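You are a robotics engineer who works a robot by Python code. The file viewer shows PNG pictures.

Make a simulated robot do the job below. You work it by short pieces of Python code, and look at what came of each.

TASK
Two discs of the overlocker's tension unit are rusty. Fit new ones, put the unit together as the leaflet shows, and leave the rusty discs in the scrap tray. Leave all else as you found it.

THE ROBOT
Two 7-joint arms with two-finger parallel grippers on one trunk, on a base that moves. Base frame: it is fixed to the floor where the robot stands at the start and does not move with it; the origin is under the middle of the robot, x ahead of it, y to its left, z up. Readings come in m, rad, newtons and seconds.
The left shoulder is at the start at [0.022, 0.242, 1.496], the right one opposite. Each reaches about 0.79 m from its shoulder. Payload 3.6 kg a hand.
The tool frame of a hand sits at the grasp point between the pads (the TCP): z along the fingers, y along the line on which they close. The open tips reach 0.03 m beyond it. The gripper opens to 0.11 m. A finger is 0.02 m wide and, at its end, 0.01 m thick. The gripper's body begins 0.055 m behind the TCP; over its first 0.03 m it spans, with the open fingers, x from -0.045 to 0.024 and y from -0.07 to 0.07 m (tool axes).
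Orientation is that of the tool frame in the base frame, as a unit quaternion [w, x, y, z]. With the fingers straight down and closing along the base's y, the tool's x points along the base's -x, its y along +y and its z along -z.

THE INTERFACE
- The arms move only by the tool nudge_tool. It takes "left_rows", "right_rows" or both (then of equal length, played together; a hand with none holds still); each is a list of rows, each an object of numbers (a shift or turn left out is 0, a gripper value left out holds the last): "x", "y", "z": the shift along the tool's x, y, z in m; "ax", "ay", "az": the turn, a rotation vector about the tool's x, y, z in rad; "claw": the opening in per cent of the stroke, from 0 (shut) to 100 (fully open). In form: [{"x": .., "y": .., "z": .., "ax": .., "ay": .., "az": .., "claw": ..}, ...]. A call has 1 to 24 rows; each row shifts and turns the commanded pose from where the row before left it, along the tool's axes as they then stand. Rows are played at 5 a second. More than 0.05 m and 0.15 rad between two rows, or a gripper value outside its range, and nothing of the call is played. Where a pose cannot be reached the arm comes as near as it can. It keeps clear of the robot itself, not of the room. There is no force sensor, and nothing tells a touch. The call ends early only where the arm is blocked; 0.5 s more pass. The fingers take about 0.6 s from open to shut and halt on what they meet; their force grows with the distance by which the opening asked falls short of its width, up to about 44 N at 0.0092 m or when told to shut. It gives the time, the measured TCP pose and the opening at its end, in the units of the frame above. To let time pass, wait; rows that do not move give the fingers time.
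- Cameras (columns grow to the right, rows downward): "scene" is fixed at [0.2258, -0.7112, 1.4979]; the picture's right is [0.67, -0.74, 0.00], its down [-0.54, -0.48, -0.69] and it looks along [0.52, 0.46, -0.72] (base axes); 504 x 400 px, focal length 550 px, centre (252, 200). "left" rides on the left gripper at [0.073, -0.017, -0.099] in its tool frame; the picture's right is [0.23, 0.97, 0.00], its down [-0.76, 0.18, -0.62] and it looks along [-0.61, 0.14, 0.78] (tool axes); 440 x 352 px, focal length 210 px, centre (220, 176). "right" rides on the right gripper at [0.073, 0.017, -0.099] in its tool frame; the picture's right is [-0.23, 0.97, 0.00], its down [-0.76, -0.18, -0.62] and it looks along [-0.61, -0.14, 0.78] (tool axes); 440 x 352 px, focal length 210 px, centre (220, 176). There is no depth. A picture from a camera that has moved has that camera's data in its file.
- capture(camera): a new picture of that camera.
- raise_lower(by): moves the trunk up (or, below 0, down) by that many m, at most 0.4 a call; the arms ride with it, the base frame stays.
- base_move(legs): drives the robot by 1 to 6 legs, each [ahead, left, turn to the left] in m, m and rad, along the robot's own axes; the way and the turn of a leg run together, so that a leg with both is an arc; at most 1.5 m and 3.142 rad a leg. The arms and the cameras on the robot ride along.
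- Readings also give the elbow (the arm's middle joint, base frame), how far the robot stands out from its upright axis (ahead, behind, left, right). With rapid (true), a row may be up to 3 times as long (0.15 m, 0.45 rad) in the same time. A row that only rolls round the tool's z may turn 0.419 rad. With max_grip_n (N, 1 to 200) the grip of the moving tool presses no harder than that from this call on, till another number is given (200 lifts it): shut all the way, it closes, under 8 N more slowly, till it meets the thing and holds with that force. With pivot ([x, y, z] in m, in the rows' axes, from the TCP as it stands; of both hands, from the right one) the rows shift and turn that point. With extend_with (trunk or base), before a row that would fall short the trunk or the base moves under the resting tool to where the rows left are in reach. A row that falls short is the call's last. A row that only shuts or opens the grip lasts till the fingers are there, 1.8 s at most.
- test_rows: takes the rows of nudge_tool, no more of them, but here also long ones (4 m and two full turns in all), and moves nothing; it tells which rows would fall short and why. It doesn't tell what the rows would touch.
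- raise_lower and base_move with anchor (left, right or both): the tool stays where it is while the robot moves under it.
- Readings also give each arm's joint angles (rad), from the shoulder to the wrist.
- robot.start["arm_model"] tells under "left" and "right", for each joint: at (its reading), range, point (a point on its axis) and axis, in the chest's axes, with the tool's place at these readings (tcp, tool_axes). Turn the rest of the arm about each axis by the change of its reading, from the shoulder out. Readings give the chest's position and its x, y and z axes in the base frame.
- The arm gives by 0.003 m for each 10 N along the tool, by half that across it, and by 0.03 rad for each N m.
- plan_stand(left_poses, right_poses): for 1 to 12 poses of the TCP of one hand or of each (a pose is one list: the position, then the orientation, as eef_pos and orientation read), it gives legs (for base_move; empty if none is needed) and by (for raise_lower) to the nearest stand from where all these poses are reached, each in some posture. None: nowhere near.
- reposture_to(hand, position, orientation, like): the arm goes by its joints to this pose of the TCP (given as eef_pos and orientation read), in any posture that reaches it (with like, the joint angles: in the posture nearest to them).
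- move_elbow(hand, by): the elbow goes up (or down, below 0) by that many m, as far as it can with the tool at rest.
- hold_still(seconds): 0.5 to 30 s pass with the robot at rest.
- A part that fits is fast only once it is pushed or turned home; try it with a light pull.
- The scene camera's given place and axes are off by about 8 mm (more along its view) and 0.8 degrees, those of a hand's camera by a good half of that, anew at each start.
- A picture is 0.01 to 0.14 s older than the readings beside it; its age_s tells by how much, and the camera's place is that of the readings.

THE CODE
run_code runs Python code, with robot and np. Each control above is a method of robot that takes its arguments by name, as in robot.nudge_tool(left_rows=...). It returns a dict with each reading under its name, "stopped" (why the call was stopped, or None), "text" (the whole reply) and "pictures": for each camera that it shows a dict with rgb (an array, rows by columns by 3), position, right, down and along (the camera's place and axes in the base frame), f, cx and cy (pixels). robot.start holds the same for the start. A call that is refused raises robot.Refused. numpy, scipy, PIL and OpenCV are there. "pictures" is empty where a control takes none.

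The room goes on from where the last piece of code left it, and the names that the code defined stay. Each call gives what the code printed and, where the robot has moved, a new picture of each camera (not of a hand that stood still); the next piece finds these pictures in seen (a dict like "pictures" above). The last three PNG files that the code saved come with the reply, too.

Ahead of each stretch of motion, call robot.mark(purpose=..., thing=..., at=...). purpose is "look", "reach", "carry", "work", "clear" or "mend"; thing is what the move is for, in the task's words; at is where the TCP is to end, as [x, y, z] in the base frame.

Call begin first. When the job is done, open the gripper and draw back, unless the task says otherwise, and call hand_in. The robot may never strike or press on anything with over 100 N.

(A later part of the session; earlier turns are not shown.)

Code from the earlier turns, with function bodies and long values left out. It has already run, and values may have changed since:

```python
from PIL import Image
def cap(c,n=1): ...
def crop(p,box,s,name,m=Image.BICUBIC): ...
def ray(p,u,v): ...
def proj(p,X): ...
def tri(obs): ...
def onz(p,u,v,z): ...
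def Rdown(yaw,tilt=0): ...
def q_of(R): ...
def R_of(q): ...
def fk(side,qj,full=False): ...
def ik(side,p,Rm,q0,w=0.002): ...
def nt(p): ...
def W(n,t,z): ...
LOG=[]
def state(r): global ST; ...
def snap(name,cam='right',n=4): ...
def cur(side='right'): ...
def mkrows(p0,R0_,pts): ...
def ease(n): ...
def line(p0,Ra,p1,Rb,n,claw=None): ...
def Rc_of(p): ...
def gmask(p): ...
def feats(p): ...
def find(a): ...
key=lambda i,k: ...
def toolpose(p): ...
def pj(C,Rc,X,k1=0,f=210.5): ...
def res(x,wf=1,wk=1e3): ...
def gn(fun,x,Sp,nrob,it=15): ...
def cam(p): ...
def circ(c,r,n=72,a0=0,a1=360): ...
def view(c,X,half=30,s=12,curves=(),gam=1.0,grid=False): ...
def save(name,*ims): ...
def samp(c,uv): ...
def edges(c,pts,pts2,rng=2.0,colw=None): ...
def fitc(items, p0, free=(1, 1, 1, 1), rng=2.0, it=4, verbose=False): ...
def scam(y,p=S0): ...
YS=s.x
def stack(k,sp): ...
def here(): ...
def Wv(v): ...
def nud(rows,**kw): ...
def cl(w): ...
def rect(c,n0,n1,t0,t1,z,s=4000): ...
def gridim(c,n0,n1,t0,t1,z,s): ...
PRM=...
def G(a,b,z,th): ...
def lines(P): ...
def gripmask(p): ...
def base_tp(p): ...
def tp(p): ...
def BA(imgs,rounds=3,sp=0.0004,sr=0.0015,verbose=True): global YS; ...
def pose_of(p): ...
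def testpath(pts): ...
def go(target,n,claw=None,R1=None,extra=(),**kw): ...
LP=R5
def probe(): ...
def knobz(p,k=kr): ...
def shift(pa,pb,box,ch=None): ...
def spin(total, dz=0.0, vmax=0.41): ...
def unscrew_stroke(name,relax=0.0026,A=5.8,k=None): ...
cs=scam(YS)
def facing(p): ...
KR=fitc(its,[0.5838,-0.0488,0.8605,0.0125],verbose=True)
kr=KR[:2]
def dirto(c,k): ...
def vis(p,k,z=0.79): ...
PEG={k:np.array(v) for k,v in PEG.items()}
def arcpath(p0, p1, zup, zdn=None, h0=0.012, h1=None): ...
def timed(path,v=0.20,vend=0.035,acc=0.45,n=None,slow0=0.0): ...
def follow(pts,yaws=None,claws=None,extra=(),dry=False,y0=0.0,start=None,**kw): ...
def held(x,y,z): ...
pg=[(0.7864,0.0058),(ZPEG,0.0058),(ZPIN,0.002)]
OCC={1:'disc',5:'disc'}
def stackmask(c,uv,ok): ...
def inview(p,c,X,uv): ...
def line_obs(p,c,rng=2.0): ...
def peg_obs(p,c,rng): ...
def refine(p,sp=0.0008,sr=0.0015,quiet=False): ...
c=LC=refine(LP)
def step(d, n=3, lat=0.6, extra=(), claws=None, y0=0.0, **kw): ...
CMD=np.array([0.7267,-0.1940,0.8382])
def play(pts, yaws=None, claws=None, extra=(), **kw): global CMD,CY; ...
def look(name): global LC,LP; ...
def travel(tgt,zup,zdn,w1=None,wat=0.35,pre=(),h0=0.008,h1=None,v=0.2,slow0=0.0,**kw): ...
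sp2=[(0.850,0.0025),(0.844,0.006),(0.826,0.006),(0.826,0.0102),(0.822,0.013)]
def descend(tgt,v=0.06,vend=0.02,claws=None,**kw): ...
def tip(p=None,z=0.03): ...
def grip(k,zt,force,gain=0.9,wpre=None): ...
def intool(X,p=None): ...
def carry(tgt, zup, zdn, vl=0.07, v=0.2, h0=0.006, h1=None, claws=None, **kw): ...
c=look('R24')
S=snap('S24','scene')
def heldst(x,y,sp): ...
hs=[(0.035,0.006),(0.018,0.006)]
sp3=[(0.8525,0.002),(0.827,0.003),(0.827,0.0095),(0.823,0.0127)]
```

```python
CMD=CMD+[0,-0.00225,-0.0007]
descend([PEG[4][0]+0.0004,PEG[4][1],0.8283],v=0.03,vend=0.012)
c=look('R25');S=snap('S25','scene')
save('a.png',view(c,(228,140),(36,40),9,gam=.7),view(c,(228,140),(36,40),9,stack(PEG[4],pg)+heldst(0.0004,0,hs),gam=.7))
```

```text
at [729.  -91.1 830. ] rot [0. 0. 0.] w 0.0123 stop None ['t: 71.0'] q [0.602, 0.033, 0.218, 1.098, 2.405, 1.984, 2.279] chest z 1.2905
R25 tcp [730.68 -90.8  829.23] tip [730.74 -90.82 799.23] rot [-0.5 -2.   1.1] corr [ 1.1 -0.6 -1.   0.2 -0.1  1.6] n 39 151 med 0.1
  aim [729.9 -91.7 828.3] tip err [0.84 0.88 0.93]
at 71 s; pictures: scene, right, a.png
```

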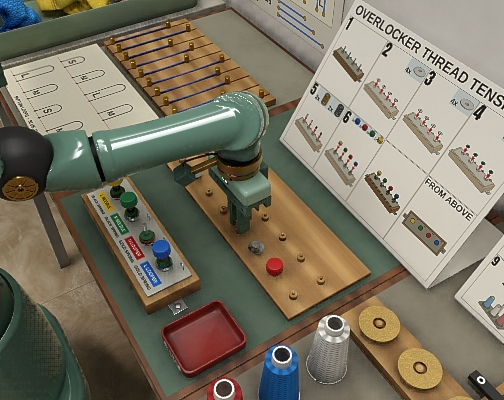

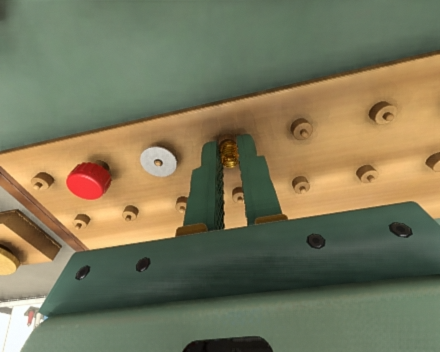

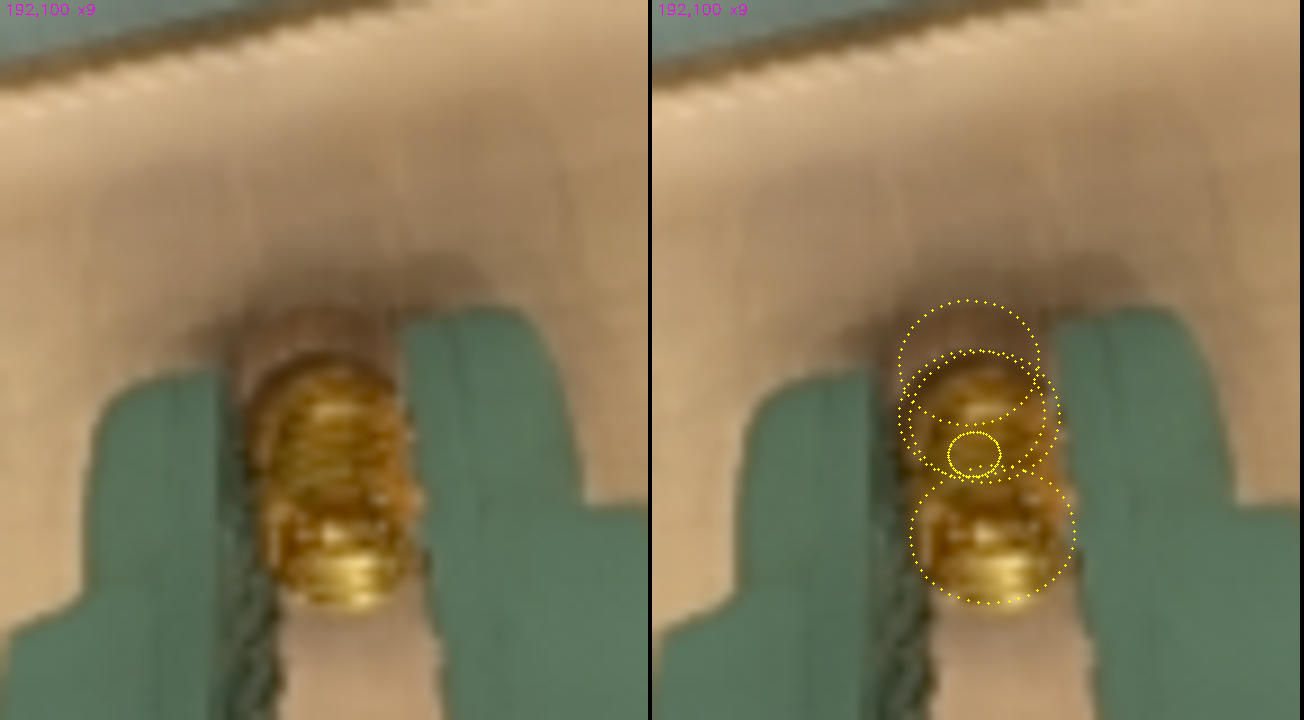

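```python
robot.mark(purpose='clear',thing='gold spring on its peg',at=W(*PEG[4],0.85).tolist())
play([CMD+[0,0,0.0]],claws=[cl(0.024)])
OCC[4]='spring'
robot.mark(purpose='reach',thing='green washer on the red post',at=W(*kr,0.864).tolist())
carry([*kr,0.864],0.85,0.885,vl=0.1,h0=0.02,h1=0.915,claws=(0.15,0.033))
c=look('R26');S=snap('S26','scene')
save('a.png',view(c,[*kr,0.83],(28,32),12,gam=.7),view(c,[*kr,0.83],(28,32),12,stack(kr,sp3),gam=.7))
save('b.png',view(scam(YS,S),[*PEG[4],0.80],(20,21),15,gam=.7))
```

```text
at [729.4 -91.  829.7] rot [0. 0. 0.] w 0.0241 stop None ['t: 71.6'] q [0.604, 0.033, 0.218, 1.094, 2.407, 1.981, 2.279] chest z 1.2905
11 rows
at [583.6 -46.  867. ] rot [0. 0. 0.] w 0.0332 stop None ['t: 74.2'] q [0.108, 0.113, 0.009, 1.902, 2.265, 2.515, 2.176] chest z 1.2906
R26 tcp [583.48 -46.85 865.53] tip [583.53 -46.88 835.53] rot [-0.8 -1.5  0. ] corr [-0.1 -1.1 -1.3 -0.4  0.5 -0.6] n 239 0 med 0.1
  aim [584.2  -48.85 864.  ] tip err [-0.67  1.98  1.53]
at 74 s; pictures: scene, right, a.png, b.png
```

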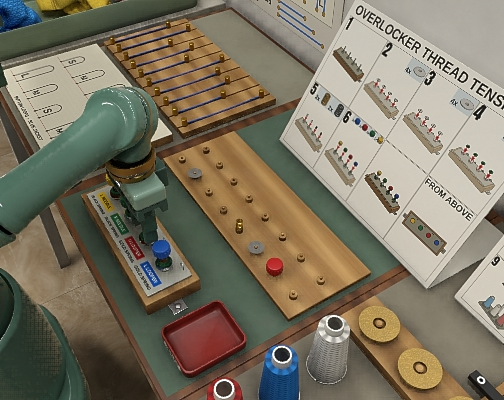

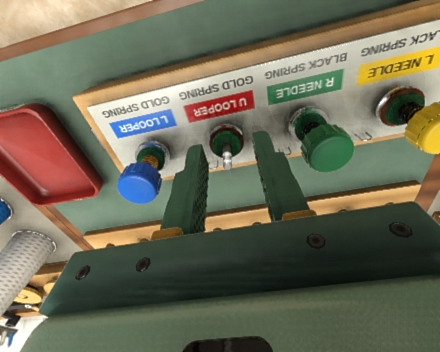

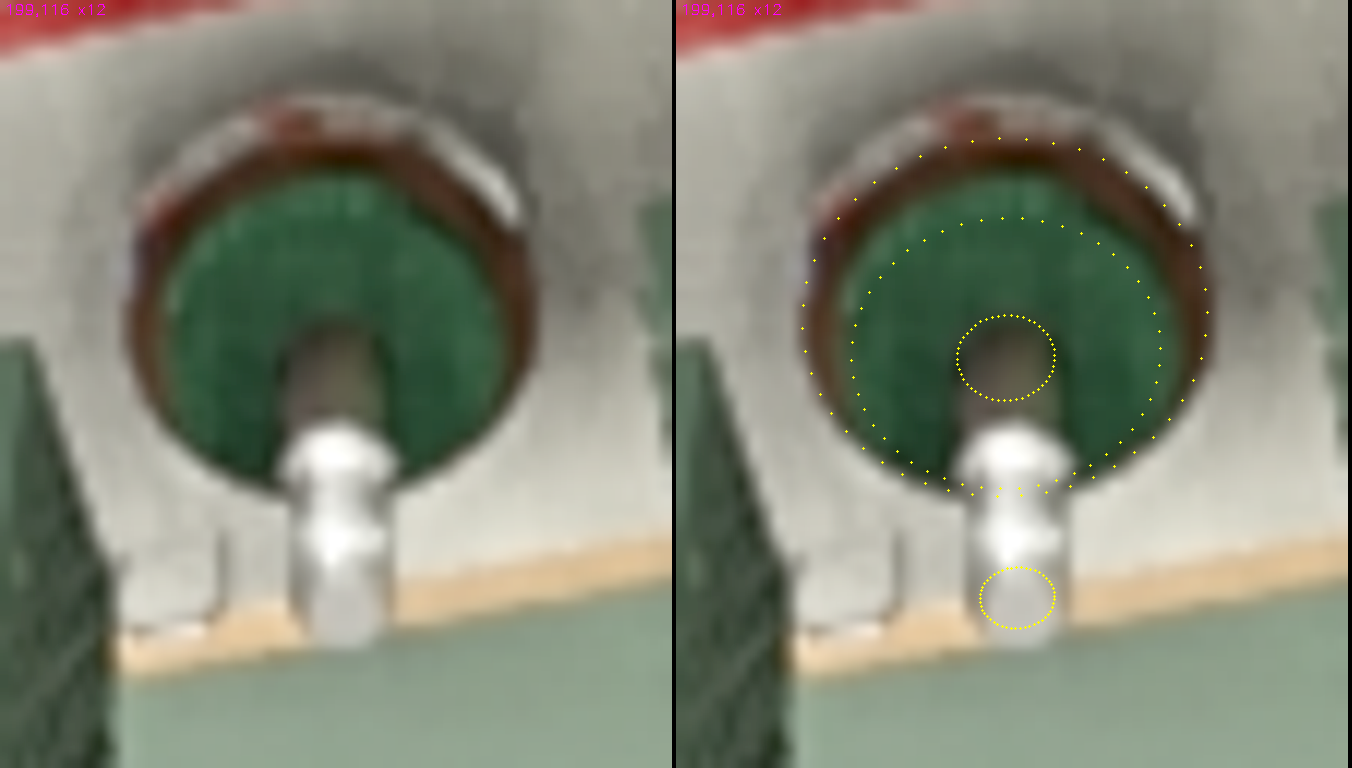

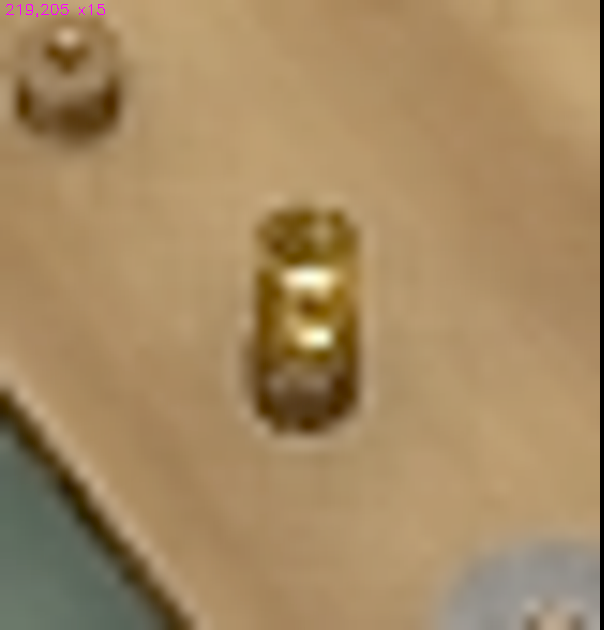

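```python
byname={p['name']:p for p in LOG}
C_=lambda n_: cam(byname[n_]) if byname[n_]['cam']=='right' else scam(YS,byname[n_])
ims=[view(C_(n_),[*PEG[5],0.796],(24,22),9,gam=.8) for n_ in('R19','R20','R25')]
dsp=[(0.7985,0.0131),(0.7948,0.0131)]
ims2=[view(C_(n_),[*PEG[5],0.796],(24,22),9,stack(PEG[5],dsp),gam=.8) for n_ in('R19','R20','R25')]
Image.fromarray(np.vstack([np.hstack(ims),np.hstack(ims2)])).save('a.png')
ky=G(0.5842+0.0005,PRM['lb']+2*PRM['ls'],0.,PRM['th'])[:2];print(ky)
its=[(C_(n_),-20,110) for n_ in('R1','R2','R3','R4','R5')]+[(C_('R9'),0,120),(cs,0,130)]
KY=fitc(its,[*ky,0.8607,KR[3]],(1,1,1,0),verbose=True);ky=KY[:2]
sp4=[(0.827,0.0105),(0.823,0.013),(0.8195,0.013),(0.816,0.013)]
ims=[view(C_(n_),[*ky,0.82],(26,24),12,gam=.7) for n_ in('R26','R7')]
ims2=[view(C_(n_),[*ky,0.82],(26,24),12,stack(ky,sp4),gam=.7) for n_ in('R26','R7')]
Image.fromarray(np.vstack([np.hstack(ims),np.hstack(ims2)])).save('b.png')
c=LC;cS=C_('S24')
print('washer top',fitc([(c,20,70),(c,-70,-20),(cS,-30,5),(cS,60,130)],[*kr,0.827,0.0105],(0,0,1,1),rng=1.5)*1000)
print('washer bottom',fitc([(c,110,250)],[*kr,0.823,0.0105],(1,1,0,1),rng=1.5)*1000)
print('rusty side',fitc([(c,60,100),(c,-100,-60)],[*kr,0.823,0.013],(0,1,1,1),rng=1.5)*1000)
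save('c.png',view(c,[*kr,0.825],(24,24),14,stack(kr,sp4),gam=.7),view(cS,[*kr,0.823],(12,12),28,stack(kr,sp4),gam=.7))
```

```text
[0.5855 0.0717]
fit [585.37  71.56 861.59  12.34] med 0.1 146
washer top [584.1976 -48.8528 823.9869  12.7718]
washer bottom [584.578  -48.975  823.      10.5006]
rusty side [584.1976 -48.6733 823.0031  13.0989]
at 74 s; pictures: a.png, b.png, c.png
```

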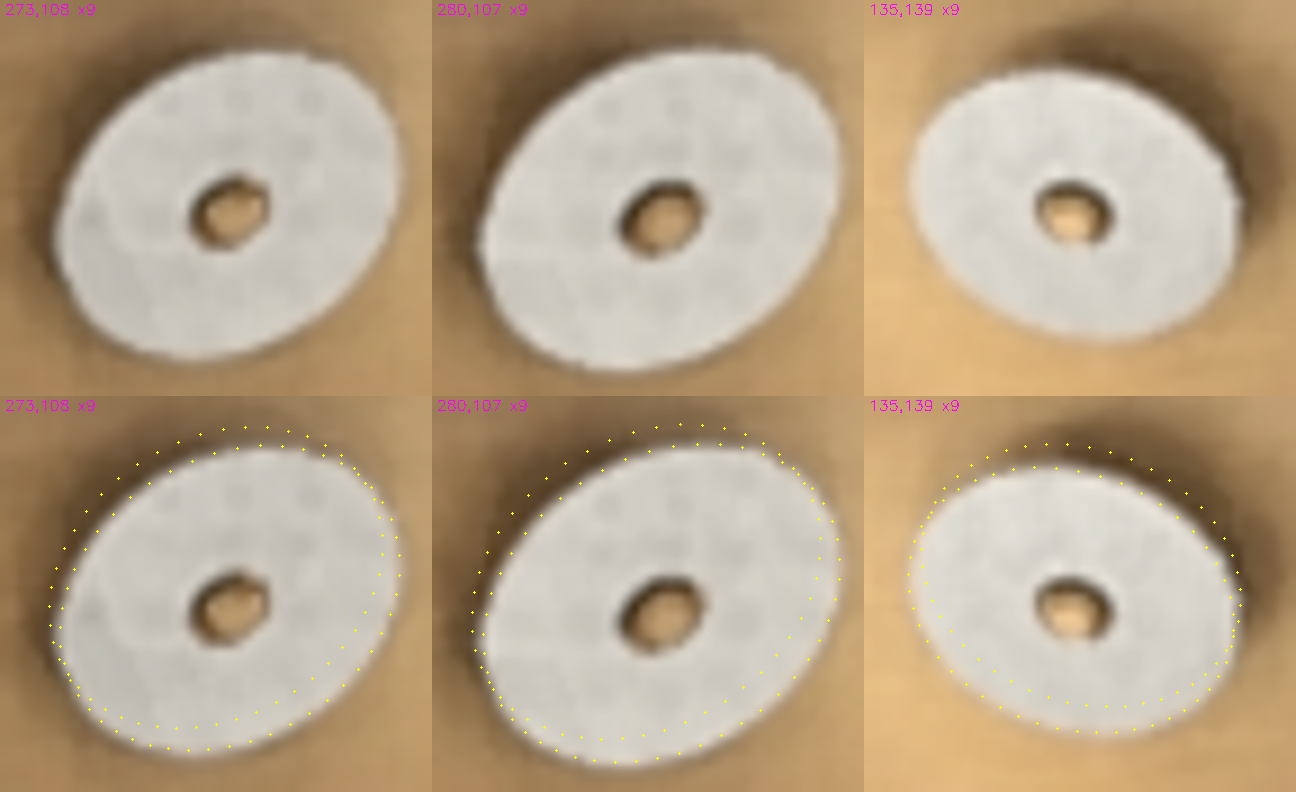

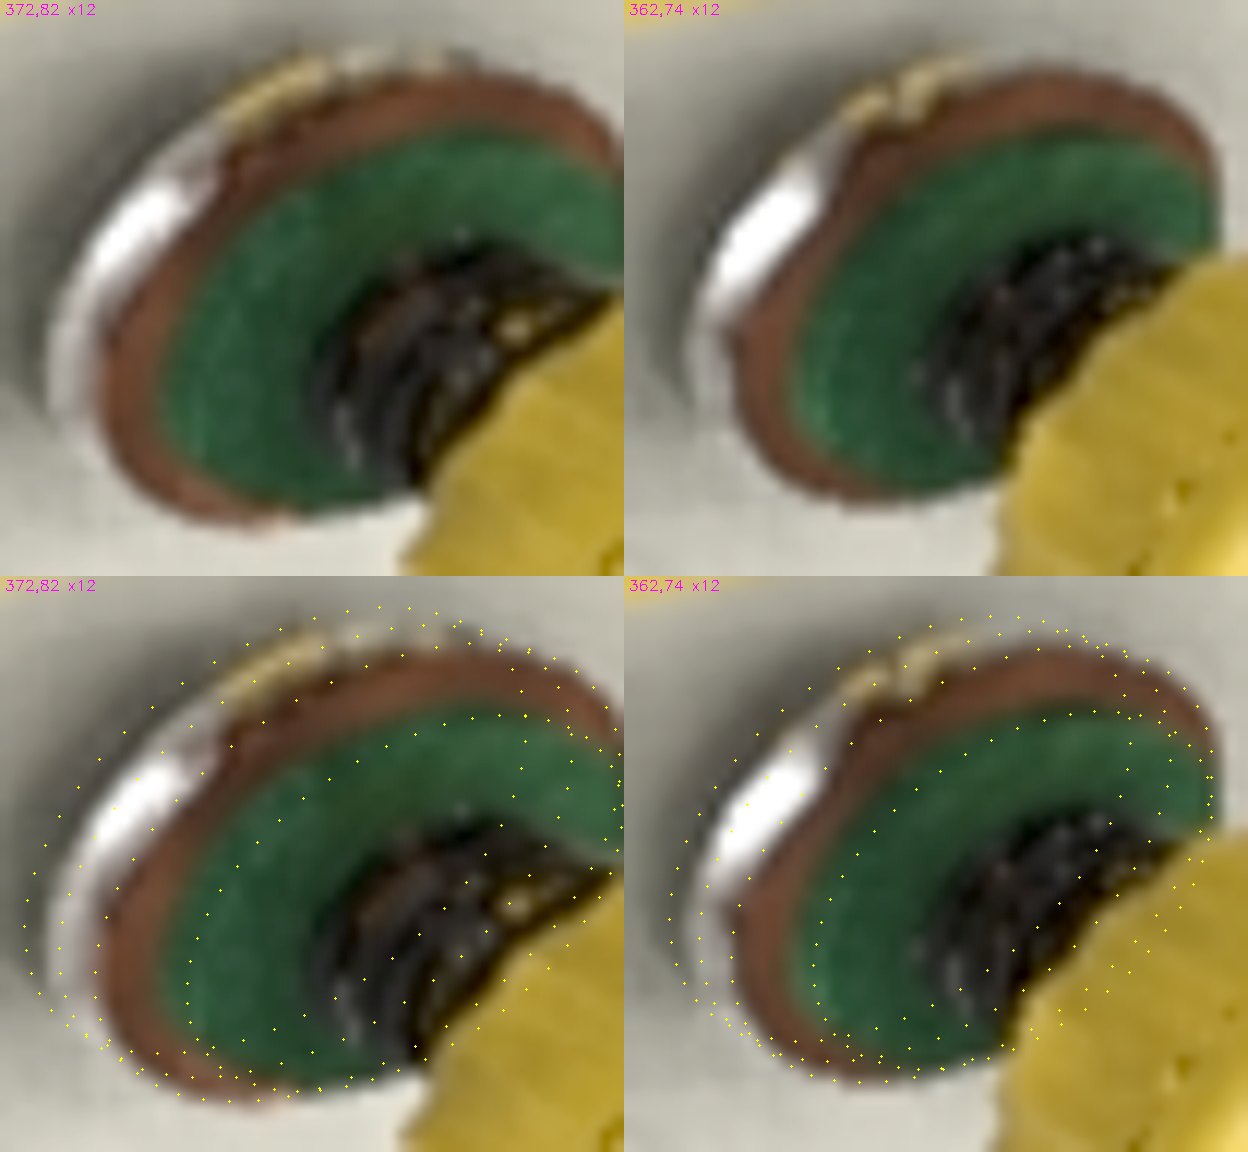

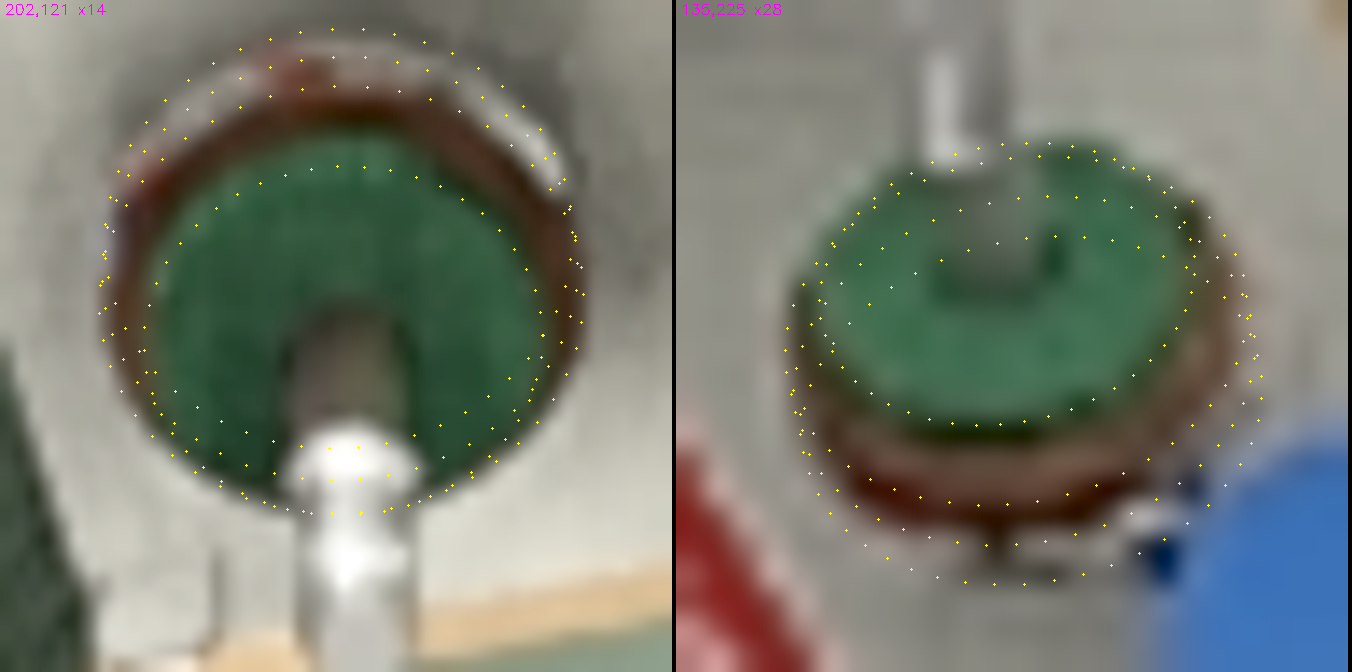

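```python
CMD=CMD+[0,0.0010,0.0008]
descend([*kr,0.8547],v=0.03,vend=0.012,claws=cl(0.029))
c=look('R27')
save('a.png',view(c,[*kr,0.825],(45,30),14,gam=.7))
```

```text
at [584.6 -49.1 856. ] rot [2. 2. 0.] w 0.0305 stop None ['t: 75.4'] q [0.101, 0.08, 0.038, 1.871, 2.279, 2.45, 2.182] chest z 1.2906
R27 tcp [583.89 -48.07 854.76] tip [583.87 -48.05 824.76] rot [0.6 0.5 0.7] corr [-0.2 -0.5 -0.7  0.5  1.7 -1.1] n 226 0 med 0.1
  aim [584.2  -48.85 854.7 ] tip err [-0.33  0.8   0.06]
at 75 s; pictures: scene, right, a.png
```

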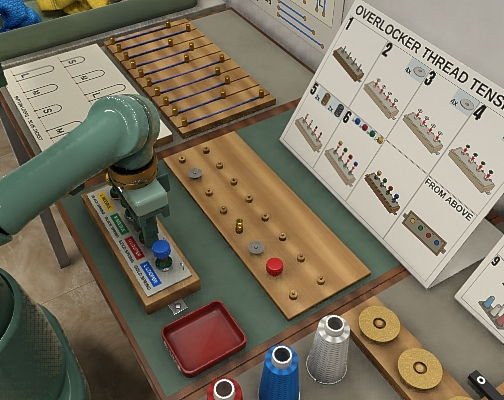

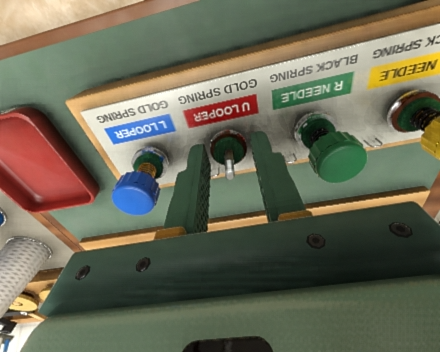

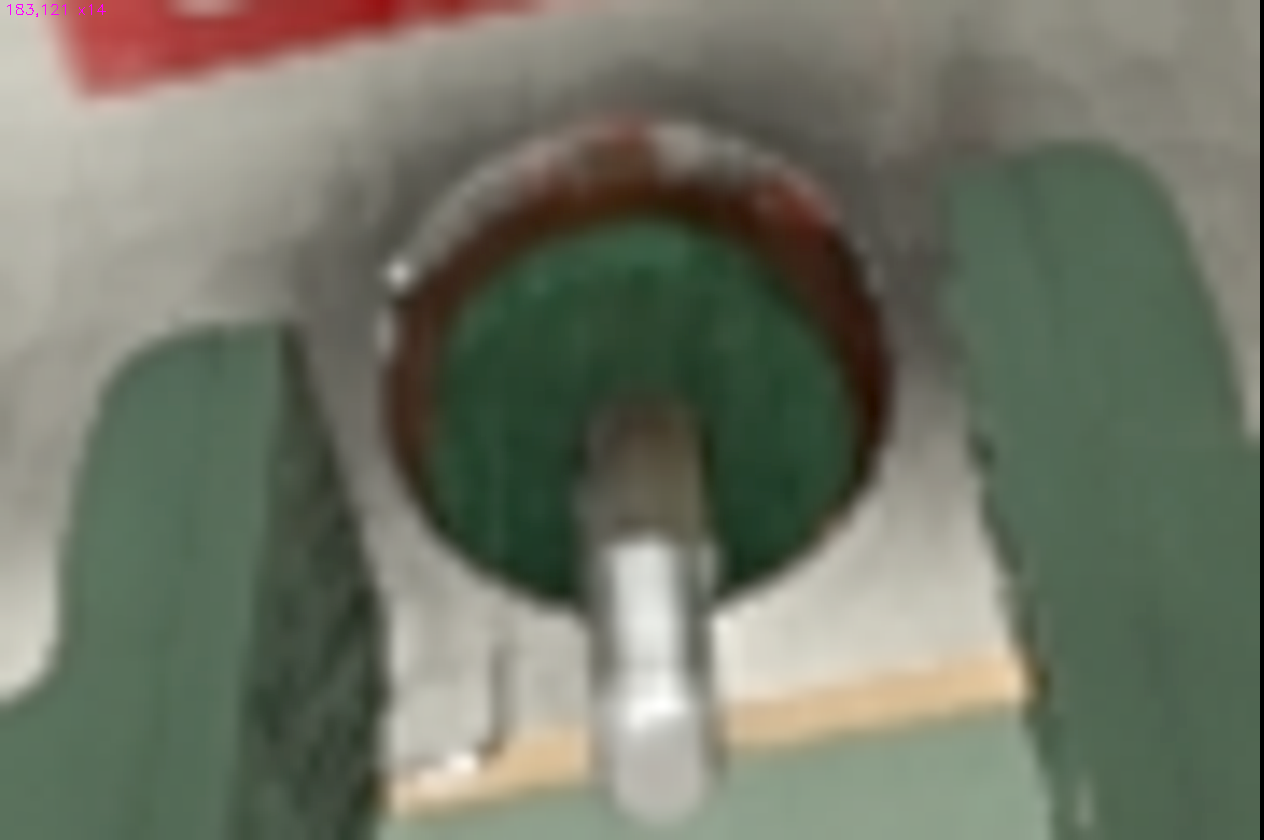

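```python
def close(force,d=(0,0,0)):
    tgt=CMD+np.array(d)/1000
    return play([tgt,tgt] if np.any(d) else [tgt],claws=[0,0] if np.any(d) else [0],max_grip_n=force)
close(15,(0.1,-0.4,0))
c=look('R28');print(intool([*kr,0.8237])*1000)
save('a.png',view(c,[*kr,0.825],(45,30),14,gam=.7))
```

```text
at [584.6 -49.  855.9] rot [2. 2. 0.] w 0.0202 stop None ['t: 76.8'] q [0.105, 0.08, 0.04, 1.869, 2.278, 2.452, 2.18] chest z 1.2906
R28 tcp [584.19 -48.79 854.93] tip [584.14 -48.77 824.93] rot [0.6 1.6 0.1] corr [-1.5  0.5 -1.   0.2  0.5  1. ] n 232 0 med 0.1
  aim [584.3  -49.25 854.7 ] tip err [-0.16  0.48  0.23]
[-0.0587 -0.0816 31.2306]
at 77 s; pictures: scene, right, a.png
```

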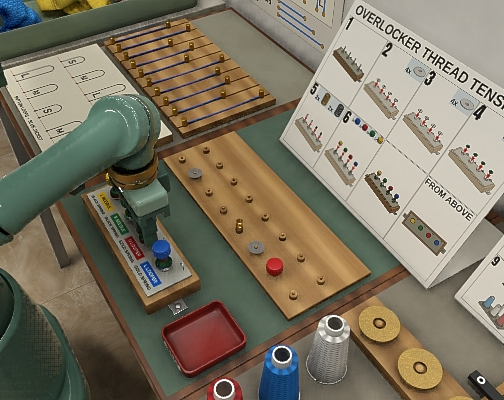

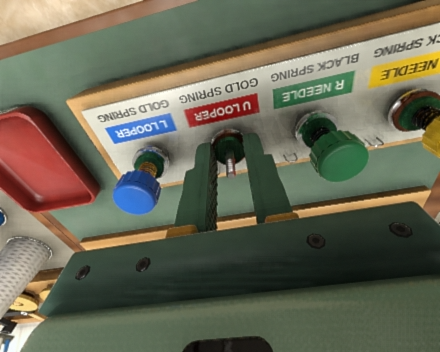

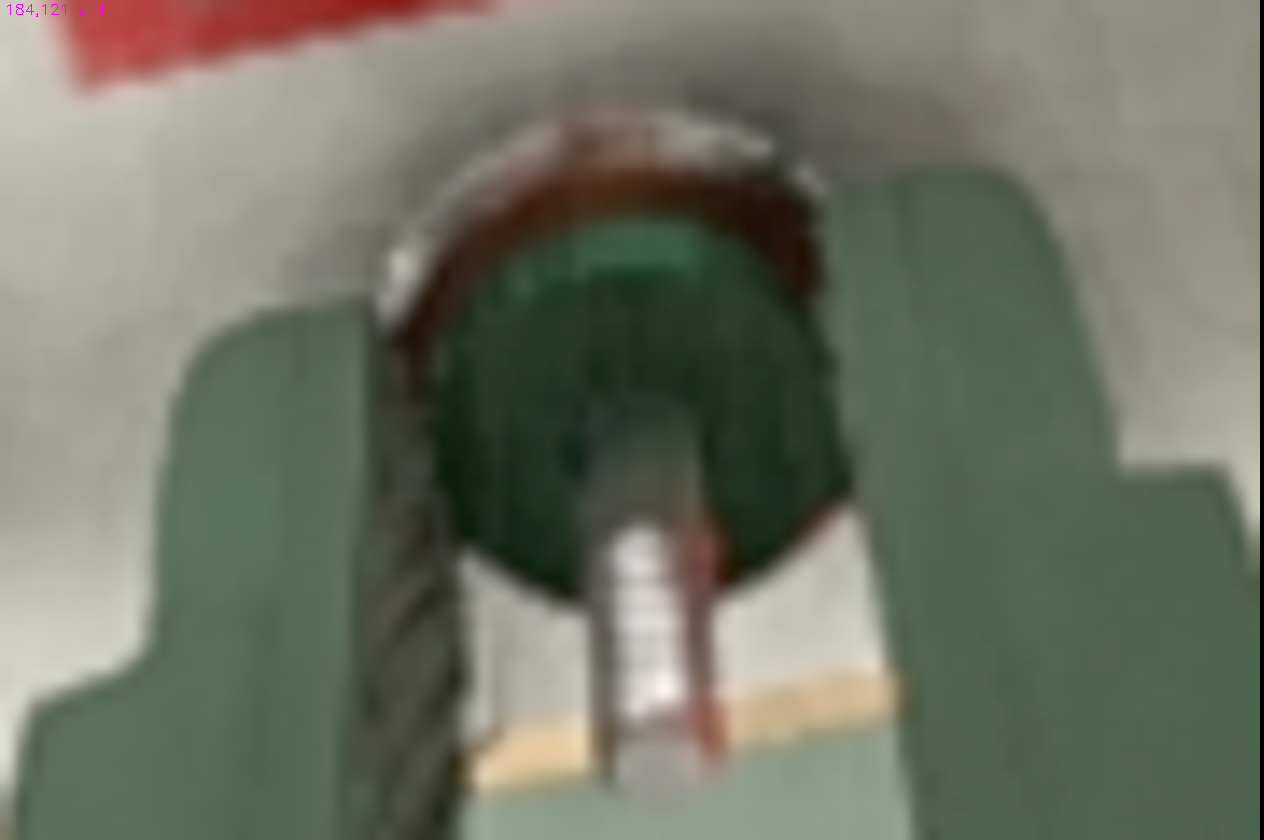

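```python
robot.mark(purpose='carry',thing='green washer to a peg',at=W(*PEG[3],0.826).tolist())
carry([*PEG[3],0.836],0.891,0.846,vl=0.05)
c=look('R29');S=snap('S29','scene')
hw=[(0.0312,0.0107),(0.0274,0.0107),(0.0274,0.0035)]
save('a.png',view(c,(228,140),(36,36),9,gam=.7),view(c,(228,140),(36,36),9,stack(PEG[3],pg)+heldst(0,0,hw),gam=.7))
save('b.png',view(scam(YS,S),[*kr,0.833],(14,18),20,gam=.7),view(scam(YS,S),[*kr,0.833],(14,18),20,stack(kr,[(0.8237,0.013),(0.8535,0.002)]),gam=.7))
```

```text
12 rows
at [729.1 -38.2 837. ] rot [2. 2. 0.] w 0.0202 stop None ['t: 79.6'] q [0.583, -0.042, 0.145, 1.157, 2.351, 2.042, 2.34] chest z 1.2903
R29 tcp [730.1  -37.55 835.91] tip [730.04 -37.51 805.91] rot [1.3 2.  0.2] corr [ 0.1 -1.3 -1.5 -0.1  0.   1. ] n 39 140 med 0.1
  aim [730.  -39.4 836. ] tip err [ 0.04  1.89 -0.09]
at 80 s; pictures: scene, right, a.png, b.png
```

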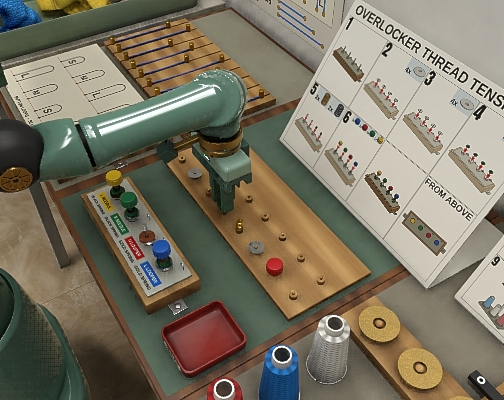

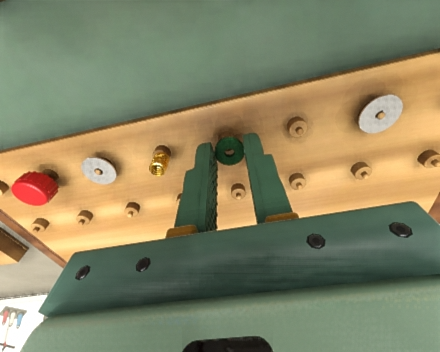

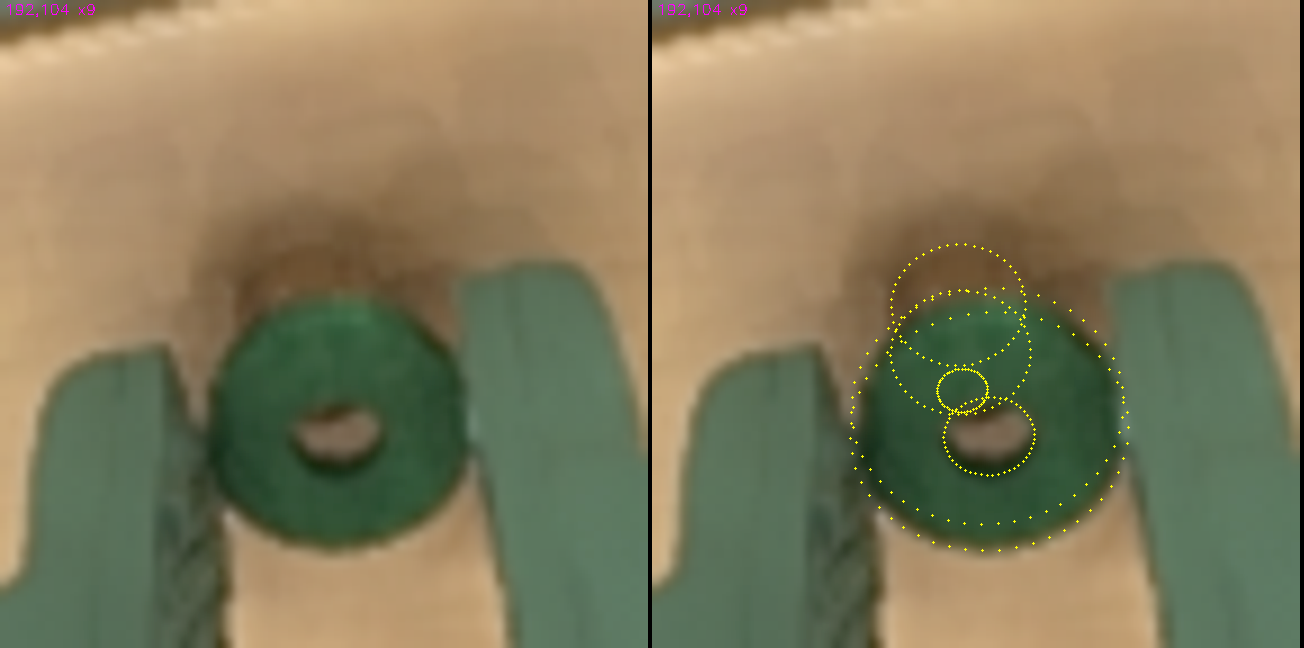

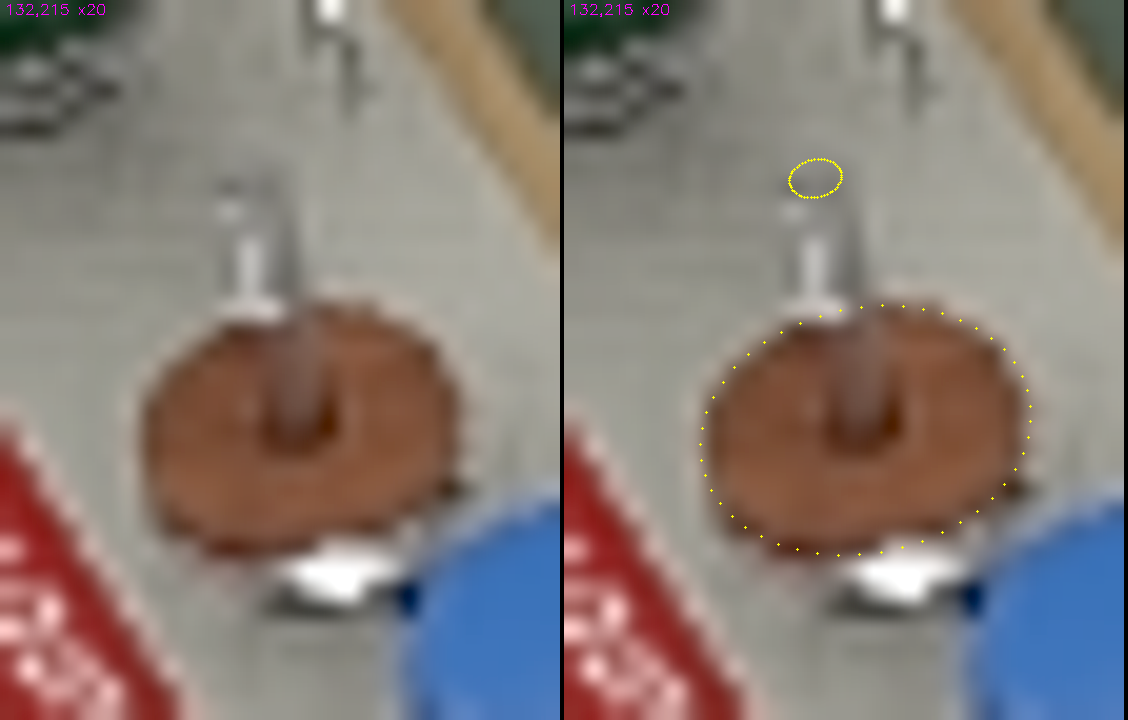

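```python
def seat(k,ztcp,off=(0,0),zoff=0.031,gain=0.6,**kw):
    # off: the part's place in the tool (x,y); lower it on the axis k
    cpos=held(off[0],off[1],zoff);d=(np.array(k)-cpos[:2]);print('miss',(d*1000).round(2))
    dz=ztcp-CMD[2]
    return descend(CMD+[d[0]*gain,d[1]*gain,dz],v=kw.pop('v',0.03),vend=0.012,**kw)
seat(PEG[3],0.8253)
c=look('R30')
save('a.png',view(c,(228,145),(36,30),10,gam=.7),view(c,(228,145),(36,30),10,stack(PEG[3],pg)+heldst(0,0,hw),gam=.7))
```

```text
miss [-0.03 -1.89]
at [729.2 -40.3 827.2] rot [-0.  2.  0.] w 0.0202 stop None ['t: 80.5'] q [0.585, -0.049, 0.166, 1.124, 2.363, 1.991, 2.358] chest z 1.2904
R30 tcp [729.52 -39.06 826.63] tip [729.48 -39.02 796.63] rot [ 1.1  1.4 -0.5] corr [ 2.3 -0.1 -0.9 -0.3 -0.2  1.6] n 37 128 med 0.1
  aim [729.98 -40.54 825.3 ] tip err [-0.5   1.51  1.33]
at 81 s; pictures: scene, right, a.png
```

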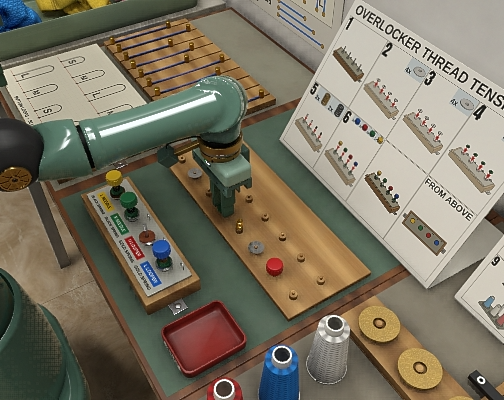

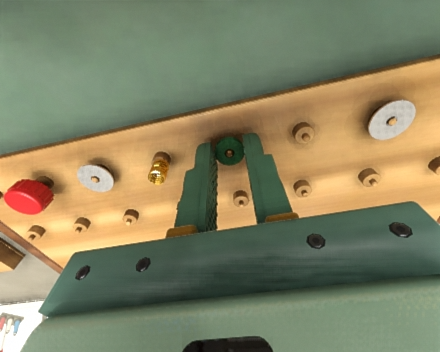

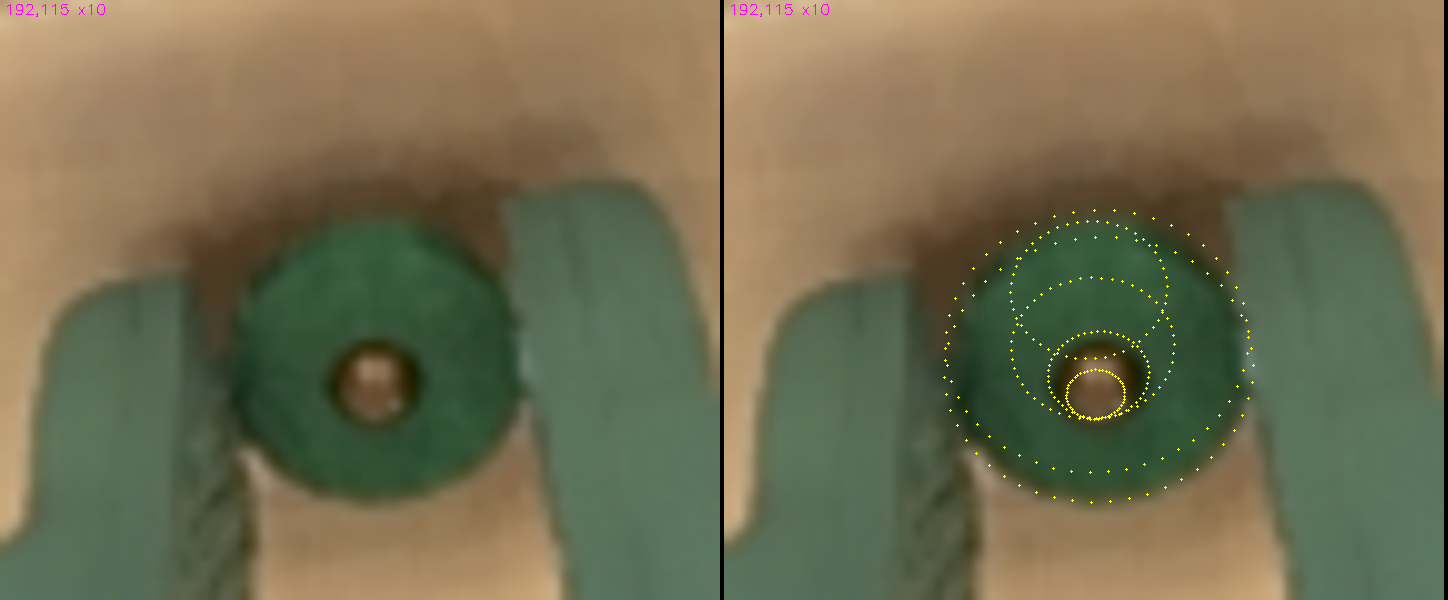

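```python
robot.mark(purpose='clear',thing='green washer on its peg',at=W(*PEG[3],0.845).tolist())
play([CMD+[0,0,0.0]],claws=[cl(0.034)])
OCC[3]='washer';CMD=CMD+[0,0.0009,0.0002]
robot.mark(purpose='reach',thing='rusty disc on the red post',at=W(*kr,0.8512).tolist())
carry([*kr,0.8512],0.84,0.885,vl=0.1,h0=0.02,h1=0.915)
c=look('R31')
print('disc',fitc([(c,110,250),(c,20,60),(c,-60,-20)],[*kr,0.8237,0.013],(1,1,0,1),rng=1.5)*1000,fitc([(c,110,250),(c,20,60),(c,-60,-20),(C_('S29'),20,130),(C_('S29'),-140,-20)],[*kr,0.8237,0.013],(1,1,1,1),rng=1.5)*1000)
save('a.png',view(c,[*kr,0.825],(45,30),14,gam=.7))
```

```text
at [729.  -40.2 827.5] rot [-0.  2.  0.] w 0.0343 stop None ['t: 81.2'] q [0.585, -0.049, 0.168, 1.121, 2.363, 1.988, 2.358] chest z 1.2903
13 rows
at [582.6 -49.7 851.4] rot [ 1. -4.  0.] w 0.0343 stop None ['t: 84.2'] q [0.096, 0.056, 0.059, 1.864, 2.272, 2.423, 2.175] chest z 1.2906
R31 tcp [582.78 -48.63 850.31] tip [582.81 -48.63 820.31] rot [-0.2 -1.  -1.6] corr [-0.3 -1.1  0.6 -1.1  0.7  0. ] n 199 0 med 0.1
  aim [584.2  -48.85 851.2 ] tip err [-1.38  0.22 -0.89]
Traceback (most recent call last):
  File "code58", line 8, in <module>
    print('disc',fitc([(c,110,250),(c,20,60),(c,-60,-20)],[*kr,0.8237,0.013],(1,1,0,1),rng=1.5)*1000,fitc([(c,110,250),(c,20,60),(c,-60,-20),(C_('S29'),20,130),(C_('S29'),-140,-20)],[*kr,0.8237,0.013],(1,1,1,1),rng=1.5)*1000)
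                                                                                                                                              ~~^^^^^^^
  File "code53", line 3, in <lambda>
    C_=lambda n_: cam(byname[n_]) if byname[n_]['cam']=='right' else scam(YS,byname[n_])
                                     ~~~~~~^^^^
KeyError: 'S29'
at 84 s; pictures: scene, right
```

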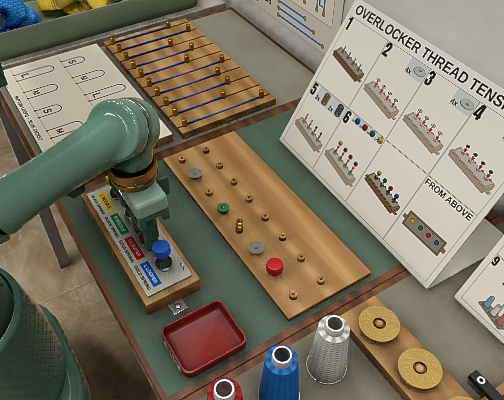

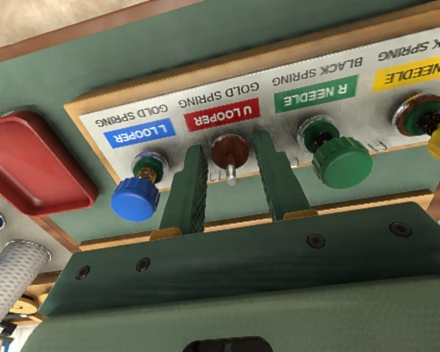

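```python
def C_(n_):
    p=[q_ for q_ in LOG if q_['name']==n_][-1];return cam(p) if p['cam']=='right' else scam(YS,p)
print('disc',fitc([(c,110,250),(c,20,60),(c,-60,-20)],[*kr,0.8237,0.013],(1,1,0,1),rng=1.5)*1000,fitc([(c,110,250),(c,20,60),(c,-60,-20),(C_('S29'),20,130),(C_('S29'),-140,-20)],[*kr,0.8237,0.013],(1,1,1,1),rng=1.5)*1000)
save('a.png',view(c,[*kr,0.825],(45,30),14,gam=.7))
kg=G(0.5842+0.0003,PRM['lb']+PRM['ls'],0.,PRM['th'])[:2]
save('b.png',view(c,[*ky,0.82],(26,24),12,gam=.7),view(c,[*kg,0.82],(26,24),12,gam=.7))
```

```text
disc [583.9376 -48.5414 823.7     13.1534] [584.2397 -48.5975 823.1736  13.2329]
at 84 s; pictures: a.png, b.png
```

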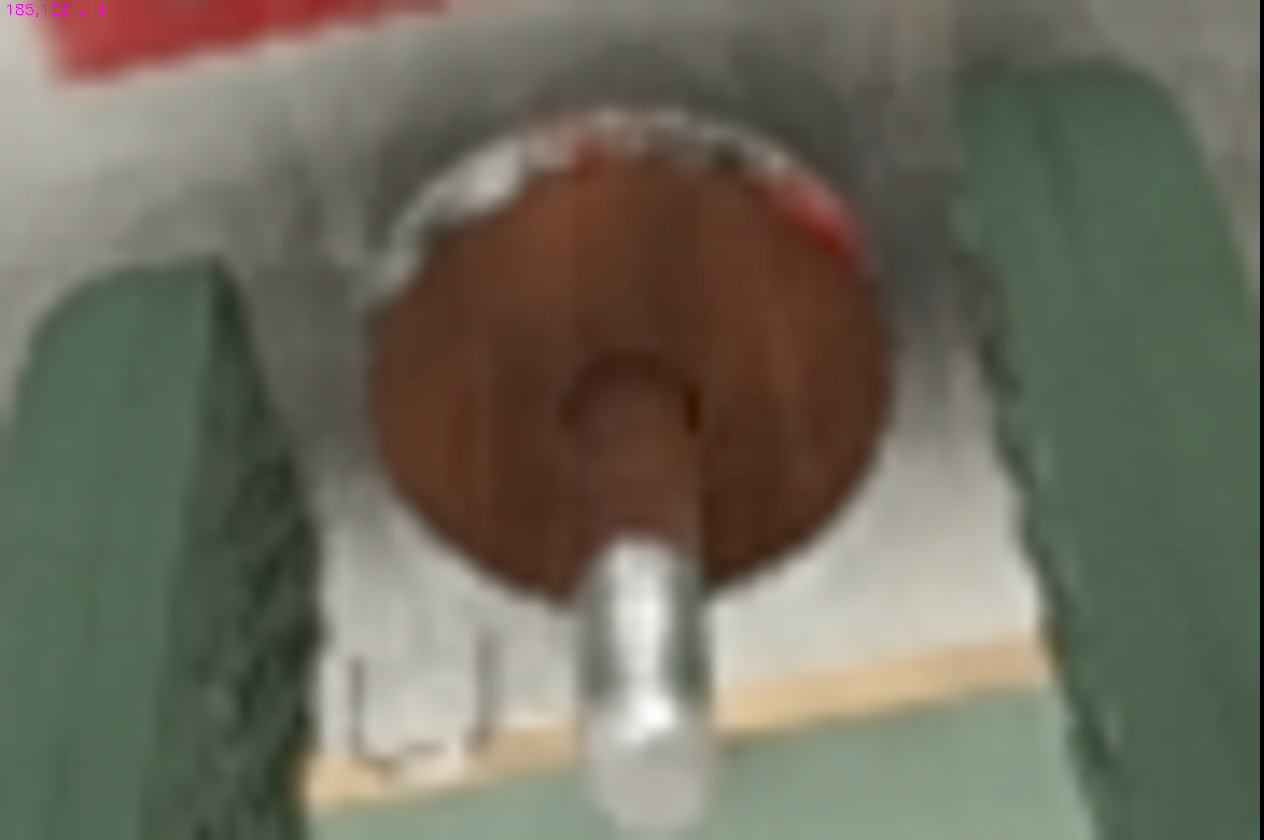

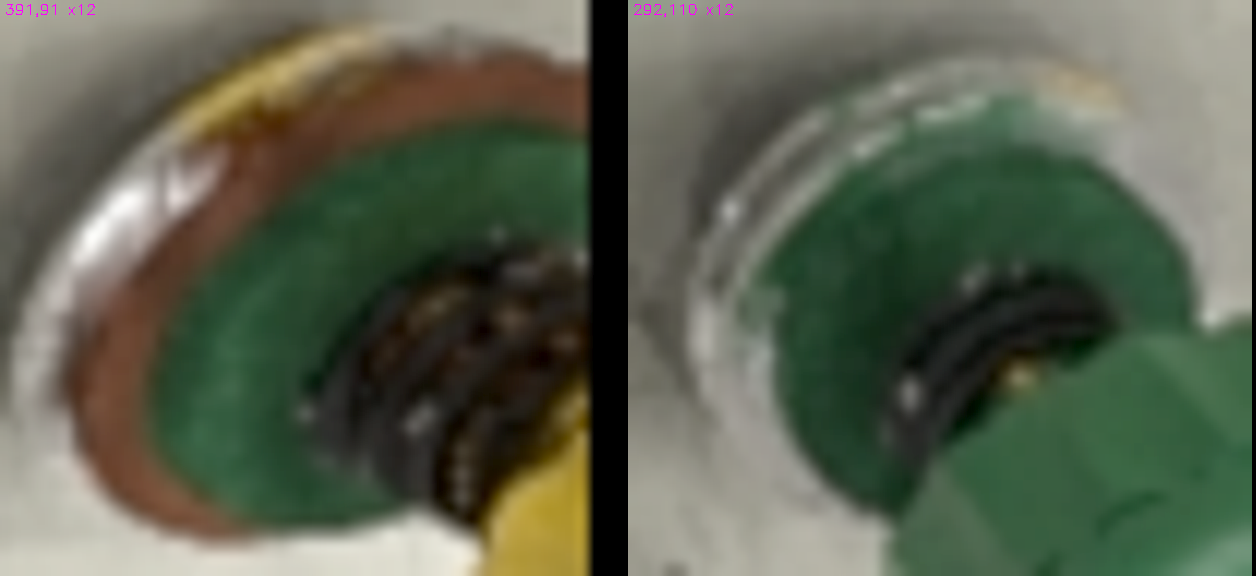

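```python
close(15,(0.9,-0.1,0.7))
c=look('R32')
save('a.png',view(c,[*kr,0.825],(45,30),14,gam=.7))
```

```text
at [584.9 -49.3 851.9] rot [-2. -2. -2.] w 0.0253 stop None ['t: 85.2'] q [0.103, 0.056, 0.056, 1.861, 2.265, 2.429, 2.173] chest z 1.2906
R32 tcp [584.53 -48.17 851.21] tip [584.53 -48.22 821.21] rot [-1.7  0.  -2.3] corr [-1.1 -0.5 -1.3 -0.6  0.1 -1.3] n 197 0 med 0.1
  aim [585.1  -48.95 851.9 ] tip err [-0.57  0.73 -0.69]
at 85 s; pictures: scene, right, a.png
```

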